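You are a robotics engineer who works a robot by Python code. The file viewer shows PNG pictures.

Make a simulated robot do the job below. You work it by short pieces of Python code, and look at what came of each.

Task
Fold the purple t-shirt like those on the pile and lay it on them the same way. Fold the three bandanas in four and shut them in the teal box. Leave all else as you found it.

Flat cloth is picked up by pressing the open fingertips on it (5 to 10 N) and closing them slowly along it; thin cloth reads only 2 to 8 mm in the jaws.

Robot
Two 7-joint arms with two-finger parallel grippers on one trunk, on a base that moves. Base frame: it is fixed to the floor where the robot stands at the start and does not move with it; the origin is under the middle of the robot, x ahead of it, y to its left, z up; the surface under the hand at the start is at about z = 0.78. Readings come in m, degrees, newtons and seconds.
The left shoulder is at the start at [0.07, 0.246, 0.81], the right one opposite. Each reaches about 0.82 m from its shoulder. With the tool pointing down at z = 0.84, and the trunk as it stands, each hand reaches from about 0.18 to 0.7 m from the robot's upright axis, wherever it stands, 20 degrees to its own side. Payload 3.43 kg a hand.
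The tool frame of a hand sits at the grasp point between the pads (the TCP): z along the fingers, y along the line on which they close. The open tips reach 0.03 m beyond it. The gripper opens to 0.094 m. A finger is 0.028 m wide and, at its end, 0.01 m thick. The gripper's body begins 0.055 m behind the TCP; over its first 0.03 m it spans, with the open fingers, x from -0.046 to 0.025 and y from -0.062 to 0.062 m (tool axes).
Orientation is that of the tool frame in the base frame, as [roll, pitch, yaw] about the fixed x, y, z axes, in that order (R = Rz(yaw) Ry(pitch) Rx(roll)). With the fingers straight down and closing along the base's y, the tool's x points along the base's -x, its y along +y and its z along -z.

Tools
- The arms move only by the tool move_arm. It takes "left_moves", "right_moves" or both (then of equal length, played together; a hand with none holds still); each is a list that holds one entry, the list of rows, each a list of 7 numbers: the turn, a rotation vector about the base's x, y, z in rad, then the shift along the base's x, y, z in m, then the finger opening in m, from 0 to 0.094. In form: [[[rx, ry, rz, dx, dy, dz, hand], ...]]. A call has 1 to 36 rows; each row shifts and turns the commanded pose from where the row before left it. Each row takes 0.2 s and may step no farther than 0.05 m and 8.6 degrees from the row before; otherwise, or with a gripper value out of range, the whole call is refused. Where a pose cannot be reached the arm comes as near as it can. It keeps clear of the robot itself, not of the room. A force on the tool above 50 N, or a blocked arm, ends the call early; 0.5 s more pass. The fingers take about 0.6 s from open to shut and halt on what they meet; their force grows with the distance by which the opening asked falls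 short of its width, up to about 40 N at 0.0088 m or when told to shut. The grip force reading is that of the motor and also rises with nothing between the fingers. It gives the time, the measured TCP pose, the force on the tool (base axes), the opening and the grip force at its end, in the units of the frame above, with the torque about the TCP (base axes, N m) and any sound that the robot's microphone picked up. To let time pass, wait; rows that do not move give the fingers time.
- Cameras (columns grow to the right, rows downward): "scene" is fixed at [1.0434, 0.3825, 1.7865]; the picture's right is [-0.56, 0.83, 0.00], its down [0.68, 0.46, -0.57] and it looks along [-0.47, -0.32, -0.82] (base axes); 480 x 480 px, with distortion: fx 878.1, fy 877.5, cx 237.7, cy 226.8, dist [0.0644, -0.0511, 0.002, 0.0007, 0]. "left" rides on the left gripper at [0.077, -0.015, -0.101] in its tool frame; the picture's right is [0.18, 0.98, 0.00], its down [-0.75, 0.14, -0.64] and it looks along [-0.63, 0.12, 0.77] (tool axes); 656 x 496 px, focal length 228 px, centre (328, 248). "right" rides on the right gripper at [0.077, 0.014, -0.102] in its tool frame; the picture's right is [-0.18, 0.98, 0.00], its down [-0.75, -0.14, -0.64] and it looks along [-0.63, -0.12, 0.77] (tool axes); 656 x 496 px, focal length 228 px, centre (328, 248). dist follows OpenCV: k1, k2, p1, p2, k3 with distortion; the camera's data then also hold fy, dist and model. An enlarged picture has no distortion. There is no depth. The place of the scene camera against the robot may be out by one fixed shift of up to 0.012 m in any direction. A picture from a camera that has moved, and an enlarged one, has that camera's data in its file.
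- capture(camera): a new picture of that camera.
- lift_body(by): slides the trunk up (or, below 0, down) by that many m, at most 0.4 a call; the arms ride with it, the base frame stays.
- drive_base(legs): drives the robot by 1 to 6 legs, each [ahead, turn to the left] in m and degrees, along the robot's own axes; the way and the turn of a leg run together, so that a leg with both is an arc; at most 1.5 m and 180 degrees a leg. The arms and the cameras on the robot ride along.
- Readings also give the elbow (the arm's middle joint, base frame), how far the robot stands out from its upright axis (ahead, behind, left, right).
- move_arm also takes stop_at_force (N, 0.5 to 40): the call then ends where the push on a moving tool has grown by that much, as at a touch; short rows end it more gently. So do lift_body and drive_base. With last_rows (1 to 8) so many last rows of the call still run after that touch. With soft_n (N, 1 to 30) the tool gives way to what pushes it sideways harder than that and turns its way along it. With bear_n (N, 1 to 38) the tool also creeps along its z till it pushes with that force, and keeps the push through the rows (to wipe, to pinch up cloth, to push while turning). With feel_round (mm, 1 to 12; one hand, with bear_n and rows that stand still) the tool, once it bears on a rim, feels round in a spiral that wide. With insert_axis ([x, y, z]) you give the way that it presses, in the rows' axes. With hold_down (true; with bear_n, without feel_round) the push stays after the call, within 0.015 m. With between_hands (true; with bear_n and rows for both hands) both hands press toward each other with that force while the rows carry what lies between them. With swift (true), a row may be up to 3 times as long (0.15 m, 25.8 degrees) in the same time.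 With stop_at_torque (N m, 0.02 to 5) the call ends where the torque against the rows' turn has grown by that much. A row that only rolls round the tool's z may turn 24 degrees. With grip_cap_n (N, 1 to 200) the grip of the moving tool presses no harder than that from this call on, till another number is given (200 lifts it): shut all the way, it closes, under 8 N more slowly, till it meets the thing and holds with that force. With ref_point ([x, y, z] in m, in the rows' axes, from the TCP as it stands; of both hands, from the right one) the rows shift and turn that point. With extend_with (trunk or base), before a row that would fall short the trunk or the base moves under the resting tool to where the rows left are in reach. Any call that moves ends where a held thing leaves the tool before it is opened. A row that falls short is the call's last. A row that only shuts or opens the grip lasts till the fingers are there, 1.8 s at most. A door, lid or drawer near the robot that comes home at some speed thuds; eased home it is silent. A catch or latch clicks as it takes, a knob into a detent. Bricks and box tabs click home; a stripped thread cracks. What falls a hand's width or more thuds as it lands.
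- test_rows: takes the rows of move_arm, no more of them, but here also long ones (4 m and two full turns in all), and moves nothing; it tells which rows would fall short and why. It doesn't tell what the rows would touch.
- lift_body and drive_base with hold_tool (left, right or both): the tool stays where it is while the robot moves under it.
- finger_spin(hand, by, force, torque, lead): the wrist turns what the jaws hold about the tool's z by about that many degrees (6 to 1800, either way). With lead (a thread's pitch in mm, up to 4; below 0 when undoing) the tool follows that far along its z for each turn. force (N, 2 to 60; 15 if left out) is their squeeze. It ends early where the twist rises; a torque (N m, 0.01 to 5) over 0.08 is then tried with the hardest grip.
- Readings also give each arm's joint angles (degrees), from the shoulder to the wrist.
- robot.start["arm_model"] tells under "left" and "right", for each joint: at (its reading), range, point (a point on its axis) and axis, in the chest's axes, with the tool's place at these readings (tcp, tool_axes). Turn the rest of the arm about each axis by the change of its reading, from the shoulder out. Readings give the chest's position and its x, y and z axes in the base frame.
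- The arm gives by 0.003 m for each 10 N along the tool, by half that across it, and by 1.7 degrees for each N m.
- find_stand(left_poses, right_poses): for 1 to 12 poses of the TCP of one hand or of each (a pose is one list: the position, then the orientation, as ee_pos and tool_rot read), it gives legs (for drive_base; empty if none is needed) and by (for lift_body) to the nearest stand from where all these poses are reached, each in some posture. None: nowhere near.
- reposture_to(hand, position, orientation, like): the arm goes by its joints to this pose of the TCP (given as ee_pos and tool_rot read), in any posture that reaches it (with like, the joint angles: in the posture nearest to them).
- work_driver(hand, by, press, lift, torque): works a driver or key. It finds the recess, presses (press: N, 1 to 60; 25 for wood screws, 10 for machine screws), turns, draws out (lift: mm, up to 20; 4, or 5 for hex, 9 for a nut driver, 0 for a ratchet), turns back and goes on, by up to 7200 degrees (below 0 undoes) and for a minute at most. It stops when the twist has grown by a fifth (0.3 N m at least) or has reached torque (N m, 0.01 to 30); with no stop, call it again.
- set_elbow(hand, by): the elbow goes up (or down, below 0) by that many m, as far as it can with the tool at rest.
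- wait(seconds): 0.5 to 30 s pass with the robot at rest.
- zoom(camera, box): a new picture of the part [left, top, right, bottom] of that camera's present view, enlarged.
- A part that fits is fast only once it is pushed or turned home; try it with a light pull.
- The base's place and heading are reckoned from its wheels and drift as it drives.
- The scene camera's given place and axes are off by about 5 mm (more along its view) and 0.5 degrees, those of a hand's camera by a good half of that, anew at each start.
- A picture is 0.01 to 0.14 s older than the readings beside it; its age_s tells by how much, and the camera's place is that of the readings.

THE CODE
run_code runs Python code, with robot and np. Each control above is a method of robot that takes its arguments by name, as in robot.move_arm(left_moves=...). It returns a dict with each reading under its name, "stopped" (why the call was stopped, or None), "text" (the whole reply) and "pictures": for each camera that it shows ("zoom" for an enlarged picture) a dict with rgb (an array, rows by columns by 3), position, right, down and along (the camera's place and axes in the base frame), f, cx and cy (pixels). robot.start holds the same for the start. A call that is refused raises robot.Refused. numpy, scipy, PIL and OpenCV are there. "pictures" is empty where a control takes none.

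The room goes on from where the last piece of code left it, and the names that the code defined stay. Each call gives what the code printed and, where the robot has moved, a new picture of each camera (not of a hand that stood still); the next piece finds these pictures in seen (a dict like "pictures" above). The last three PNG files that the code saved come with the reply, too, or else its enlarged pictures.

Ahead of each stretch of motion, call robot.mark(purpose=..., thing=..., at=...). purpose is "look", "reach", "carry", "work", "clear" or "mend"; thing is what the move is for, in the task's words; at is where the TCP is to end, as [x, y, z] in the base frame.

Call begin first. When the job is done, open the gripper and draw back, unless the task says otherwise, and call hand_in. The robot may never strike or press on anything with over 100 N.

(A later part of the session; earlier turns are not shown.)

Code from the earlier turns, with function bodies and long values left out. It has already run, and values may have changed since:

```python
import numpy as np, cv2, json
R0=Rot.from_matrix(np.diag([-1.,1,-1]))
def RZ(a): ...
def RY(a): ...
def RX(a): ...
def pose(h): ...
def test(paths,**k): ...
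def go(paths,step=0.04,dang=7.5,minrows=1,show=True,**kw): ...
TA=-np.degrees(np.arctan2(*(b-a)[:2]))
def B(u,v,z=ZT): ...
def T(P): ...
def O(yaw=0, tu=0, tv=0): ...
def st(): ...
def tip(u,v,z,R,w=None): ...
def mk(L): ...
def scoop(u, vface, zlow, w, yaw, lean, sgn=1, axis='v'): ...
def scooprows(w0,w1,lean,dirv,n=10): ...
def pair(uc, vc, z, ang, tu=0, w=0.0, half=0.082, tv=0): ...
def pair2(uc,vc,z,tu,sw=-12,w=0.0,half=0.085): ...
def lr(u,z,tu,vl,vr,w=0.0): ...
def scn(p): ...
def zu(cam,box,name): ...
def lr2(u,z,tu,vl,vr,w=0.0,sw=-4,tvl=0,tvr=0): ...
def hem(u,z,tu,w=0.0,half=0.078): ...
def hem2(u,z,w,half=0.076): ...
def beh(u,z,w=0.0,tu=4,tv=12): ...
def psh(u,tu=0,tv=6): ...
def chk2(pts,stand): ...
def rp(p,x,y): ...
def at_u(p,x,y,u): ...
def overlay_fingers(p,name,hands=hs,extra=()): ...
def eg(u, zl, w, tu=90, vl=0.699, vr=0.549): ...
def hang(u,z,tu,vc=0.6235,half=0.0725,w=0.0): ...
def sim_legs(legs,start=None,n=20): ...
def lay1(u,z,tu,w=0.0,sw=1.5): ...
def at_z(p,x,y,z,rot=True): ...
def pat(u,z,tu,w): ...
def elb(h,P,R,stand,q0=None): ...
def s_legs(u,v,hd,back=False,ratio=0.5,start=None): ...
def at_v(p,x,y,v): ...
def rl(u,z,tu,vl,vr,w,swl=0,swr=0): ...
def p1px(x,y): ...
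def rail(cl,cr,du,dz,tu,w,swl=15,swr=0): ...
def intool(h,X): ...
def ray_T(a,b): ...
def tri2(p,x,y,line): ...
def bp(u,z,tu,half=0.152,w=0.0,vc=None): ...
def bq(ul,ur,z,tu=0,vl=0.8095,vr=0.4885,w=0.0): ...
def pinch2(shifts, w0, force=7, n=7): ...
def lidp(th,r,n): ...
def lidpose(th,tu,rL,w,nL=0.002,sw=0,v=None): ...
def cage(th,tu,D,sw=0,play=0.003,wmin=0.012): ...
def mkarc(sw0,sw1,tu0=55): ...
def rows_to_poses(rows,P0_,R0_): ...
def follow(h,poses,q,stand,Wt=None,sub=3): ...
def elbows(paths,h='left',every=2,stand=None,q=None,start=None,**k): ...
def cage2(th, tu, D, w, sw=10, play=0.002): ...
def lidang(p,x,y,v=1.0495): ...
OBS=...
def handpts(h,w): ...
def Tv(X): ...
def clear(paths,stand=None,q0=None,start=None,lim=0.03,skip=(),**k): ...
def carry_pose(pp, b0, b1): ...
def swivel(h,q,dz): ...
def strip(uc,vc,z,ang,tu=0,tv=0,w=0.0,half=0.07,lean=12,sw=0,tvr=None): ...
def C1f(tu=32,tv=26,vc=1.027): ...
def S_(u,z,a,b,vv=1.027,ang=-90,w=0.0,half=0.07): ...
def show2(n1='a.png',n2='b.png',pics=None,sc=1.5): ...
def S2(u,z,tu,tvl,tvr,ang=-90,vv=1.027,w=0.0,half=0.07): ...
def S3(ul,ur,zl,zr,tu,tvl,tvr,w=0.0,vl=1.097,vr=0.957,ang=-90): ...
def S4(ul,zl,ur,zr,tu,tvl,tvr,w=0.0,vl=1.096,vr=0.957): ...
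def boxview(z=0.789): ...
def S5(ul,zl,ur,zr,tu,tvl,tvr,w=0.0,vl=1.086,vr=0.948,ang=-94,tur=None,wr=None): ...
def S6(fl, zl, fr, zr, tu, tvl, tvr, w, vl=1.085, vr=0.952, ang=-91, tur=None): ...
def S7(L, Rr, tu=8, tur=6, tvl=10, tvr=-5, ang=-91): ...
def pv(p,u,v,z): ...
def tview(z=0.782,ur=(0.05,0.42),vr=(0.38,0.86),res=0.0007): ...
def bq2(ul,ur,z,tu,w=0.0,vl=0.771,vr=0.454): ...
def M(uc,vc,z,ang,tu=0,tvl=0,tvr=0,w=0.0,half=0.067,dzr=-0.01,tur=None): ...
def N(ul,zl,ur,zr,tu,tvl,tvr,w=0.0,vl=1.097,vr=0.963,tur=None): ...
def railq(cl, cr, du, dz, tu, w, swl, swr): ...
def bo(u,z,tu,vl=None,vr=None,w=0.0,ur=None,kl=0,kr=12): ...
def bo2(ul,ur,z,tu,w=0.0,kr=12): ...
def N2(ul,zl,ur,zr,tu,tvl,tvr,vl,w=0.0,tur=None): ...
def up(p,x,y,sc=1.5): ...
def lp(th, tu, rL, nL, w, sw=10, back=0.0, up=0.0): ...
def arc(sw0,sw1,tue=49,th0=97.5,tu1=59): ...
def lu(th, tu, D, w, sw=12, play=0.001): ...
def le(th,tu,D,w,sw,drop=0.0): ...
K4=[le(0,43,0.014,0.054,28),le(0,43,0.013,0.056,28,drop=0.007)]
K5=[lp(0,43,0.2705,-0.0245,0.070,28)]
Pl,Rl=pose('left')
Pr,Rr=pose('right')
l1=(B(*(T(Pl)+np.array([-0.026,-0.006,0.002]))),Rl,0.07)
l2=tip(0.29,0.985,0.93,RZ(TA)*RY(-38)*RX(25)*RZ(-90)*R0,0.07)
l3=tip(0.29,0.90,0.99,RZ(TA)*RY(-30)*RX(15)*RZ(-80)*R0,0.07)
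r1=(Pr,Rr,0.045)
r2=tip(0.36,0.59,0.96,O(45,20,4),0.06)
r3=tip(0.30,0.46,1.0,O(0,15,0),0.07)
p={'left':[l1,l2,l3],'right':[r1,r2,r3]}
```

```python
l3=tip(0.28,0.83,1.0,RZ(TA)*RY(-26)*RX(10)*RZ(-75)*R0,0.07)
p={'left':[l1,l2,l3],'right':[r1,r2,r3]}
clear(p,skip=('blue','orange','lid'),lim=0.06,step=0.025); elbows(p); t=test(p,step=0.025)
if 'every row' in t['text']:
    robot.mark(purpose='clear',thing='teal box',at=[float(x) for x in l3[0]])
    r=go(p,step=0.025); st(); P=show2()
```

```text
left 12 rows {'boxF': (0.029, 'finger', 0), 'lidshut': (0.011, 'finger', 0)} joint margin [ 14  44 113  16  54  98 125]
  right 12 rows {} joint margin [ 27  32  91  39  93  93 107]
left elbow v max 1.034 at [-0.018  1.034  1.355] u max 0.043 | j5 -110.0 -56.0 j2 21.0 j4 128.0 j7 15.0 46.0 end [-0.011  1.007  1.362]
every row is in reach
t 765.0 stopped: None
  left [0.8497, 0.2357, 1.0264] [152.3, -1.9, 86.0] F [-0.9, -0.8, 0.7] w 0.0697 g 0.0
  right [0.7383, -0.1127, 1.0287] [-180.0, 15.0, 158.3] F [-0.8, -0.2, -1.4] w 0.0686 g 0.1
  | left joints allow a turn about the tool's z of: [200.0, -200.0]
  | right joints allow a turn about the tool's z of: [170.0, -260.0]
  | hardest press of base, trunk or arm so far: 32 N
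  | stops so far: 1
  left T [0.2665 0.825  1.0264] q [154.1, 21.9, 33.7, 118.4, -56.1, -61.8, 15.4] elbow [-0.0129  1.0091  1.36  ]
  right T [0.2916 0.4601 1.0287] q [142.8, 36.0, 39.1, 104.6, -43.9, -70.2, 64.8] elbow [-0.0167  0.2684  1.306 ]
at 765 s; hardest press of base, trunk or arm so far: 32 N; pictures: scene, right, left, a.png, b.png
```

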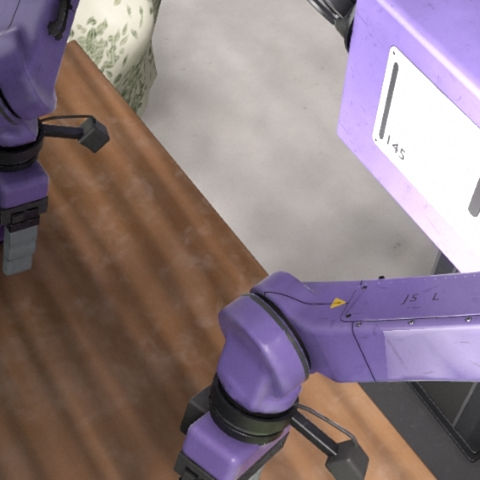

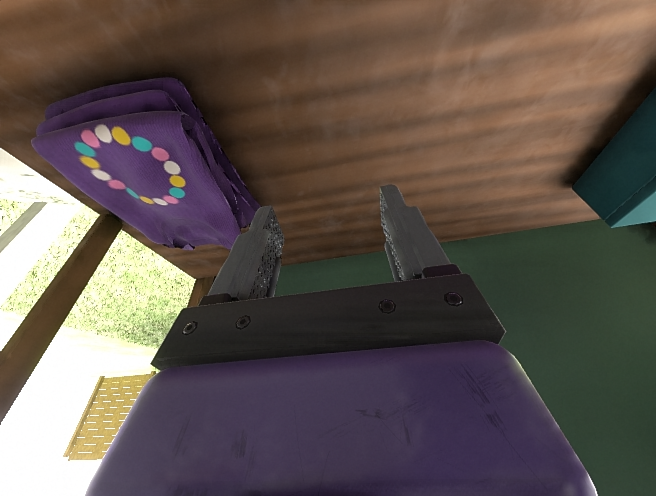

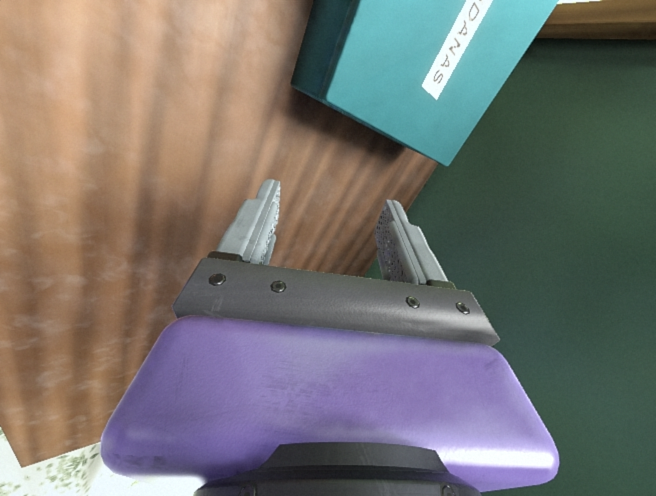

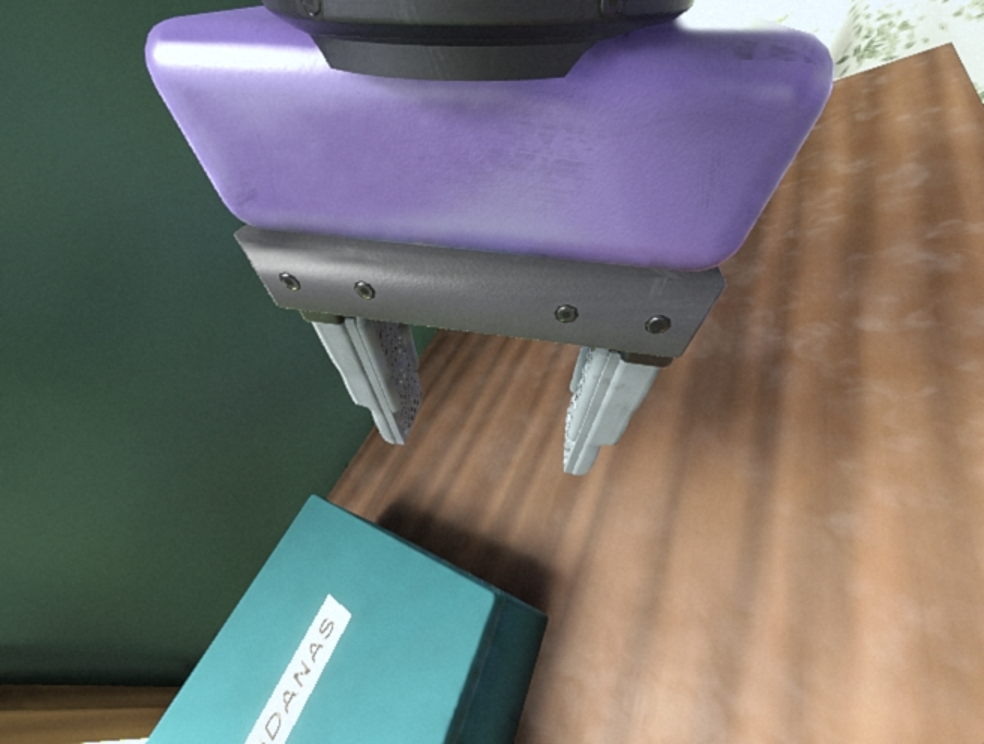

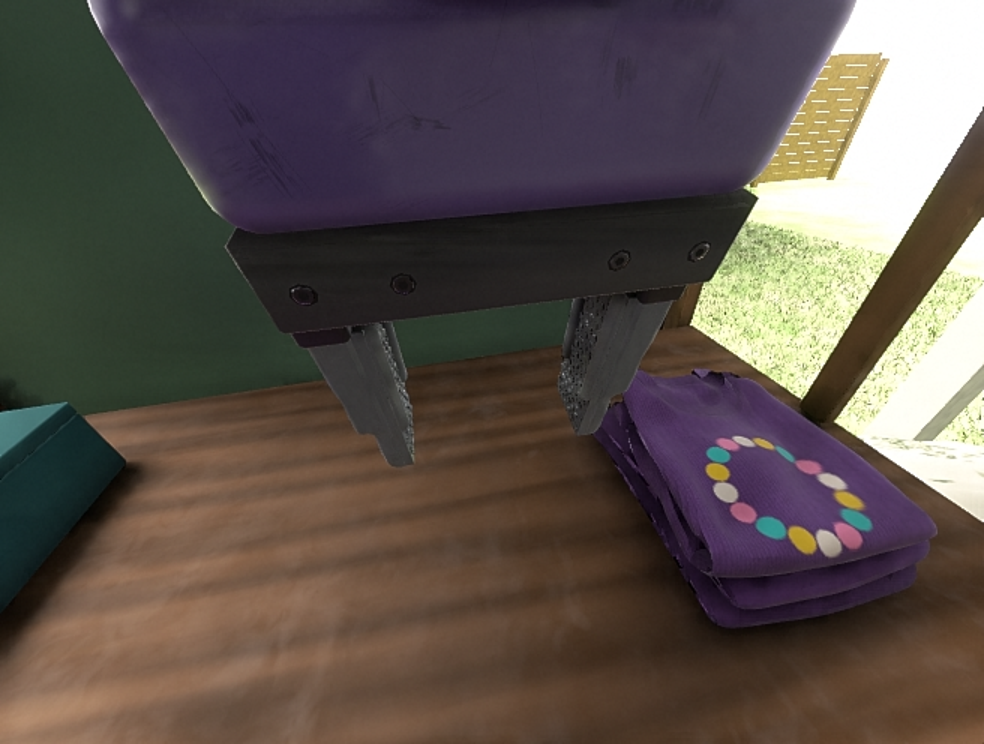

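```python
zu('right',(380,225,640,430),'a.png'); zu('left',(180,310,400,496),'b.png'); zu('right',(0,250,130,410),'c.png')
print(at_z(P['left'],497/1.5,590/1.5,0.882),at_z(P['left'],313/1.5,495/1.5,0.882))
```

```text
[0.3132 0.8908 0.882 ] [0.559  0.9029 0.882 ]
at 765 s; hardest press of base, trunk or arm so far: 32 N; pictures: a.png, b.png, c.png
```

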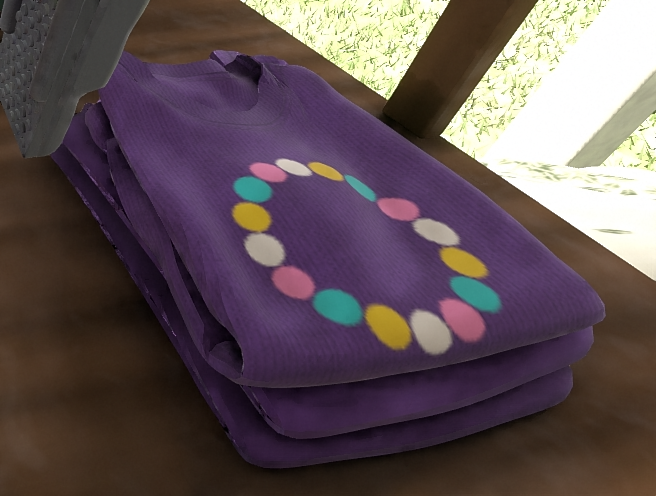

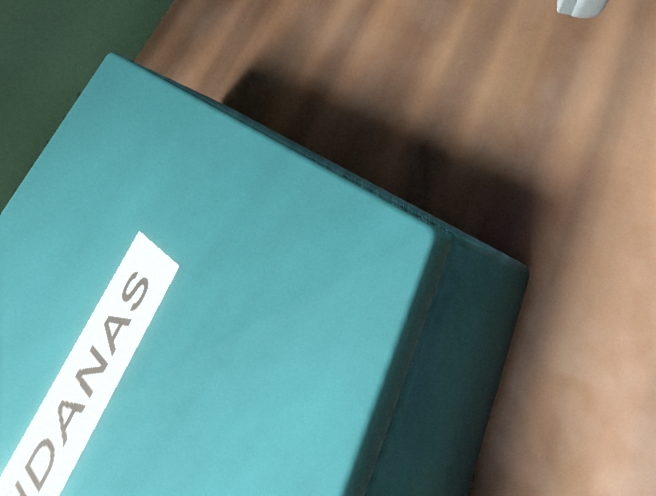

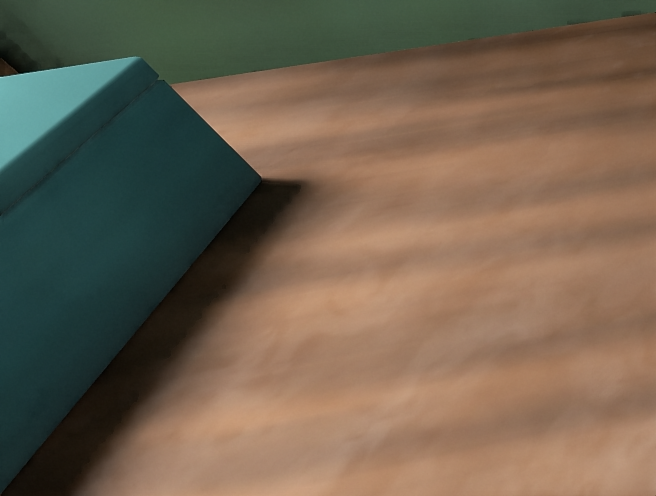

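Request:
hand_in()

```text
Handed in.
```

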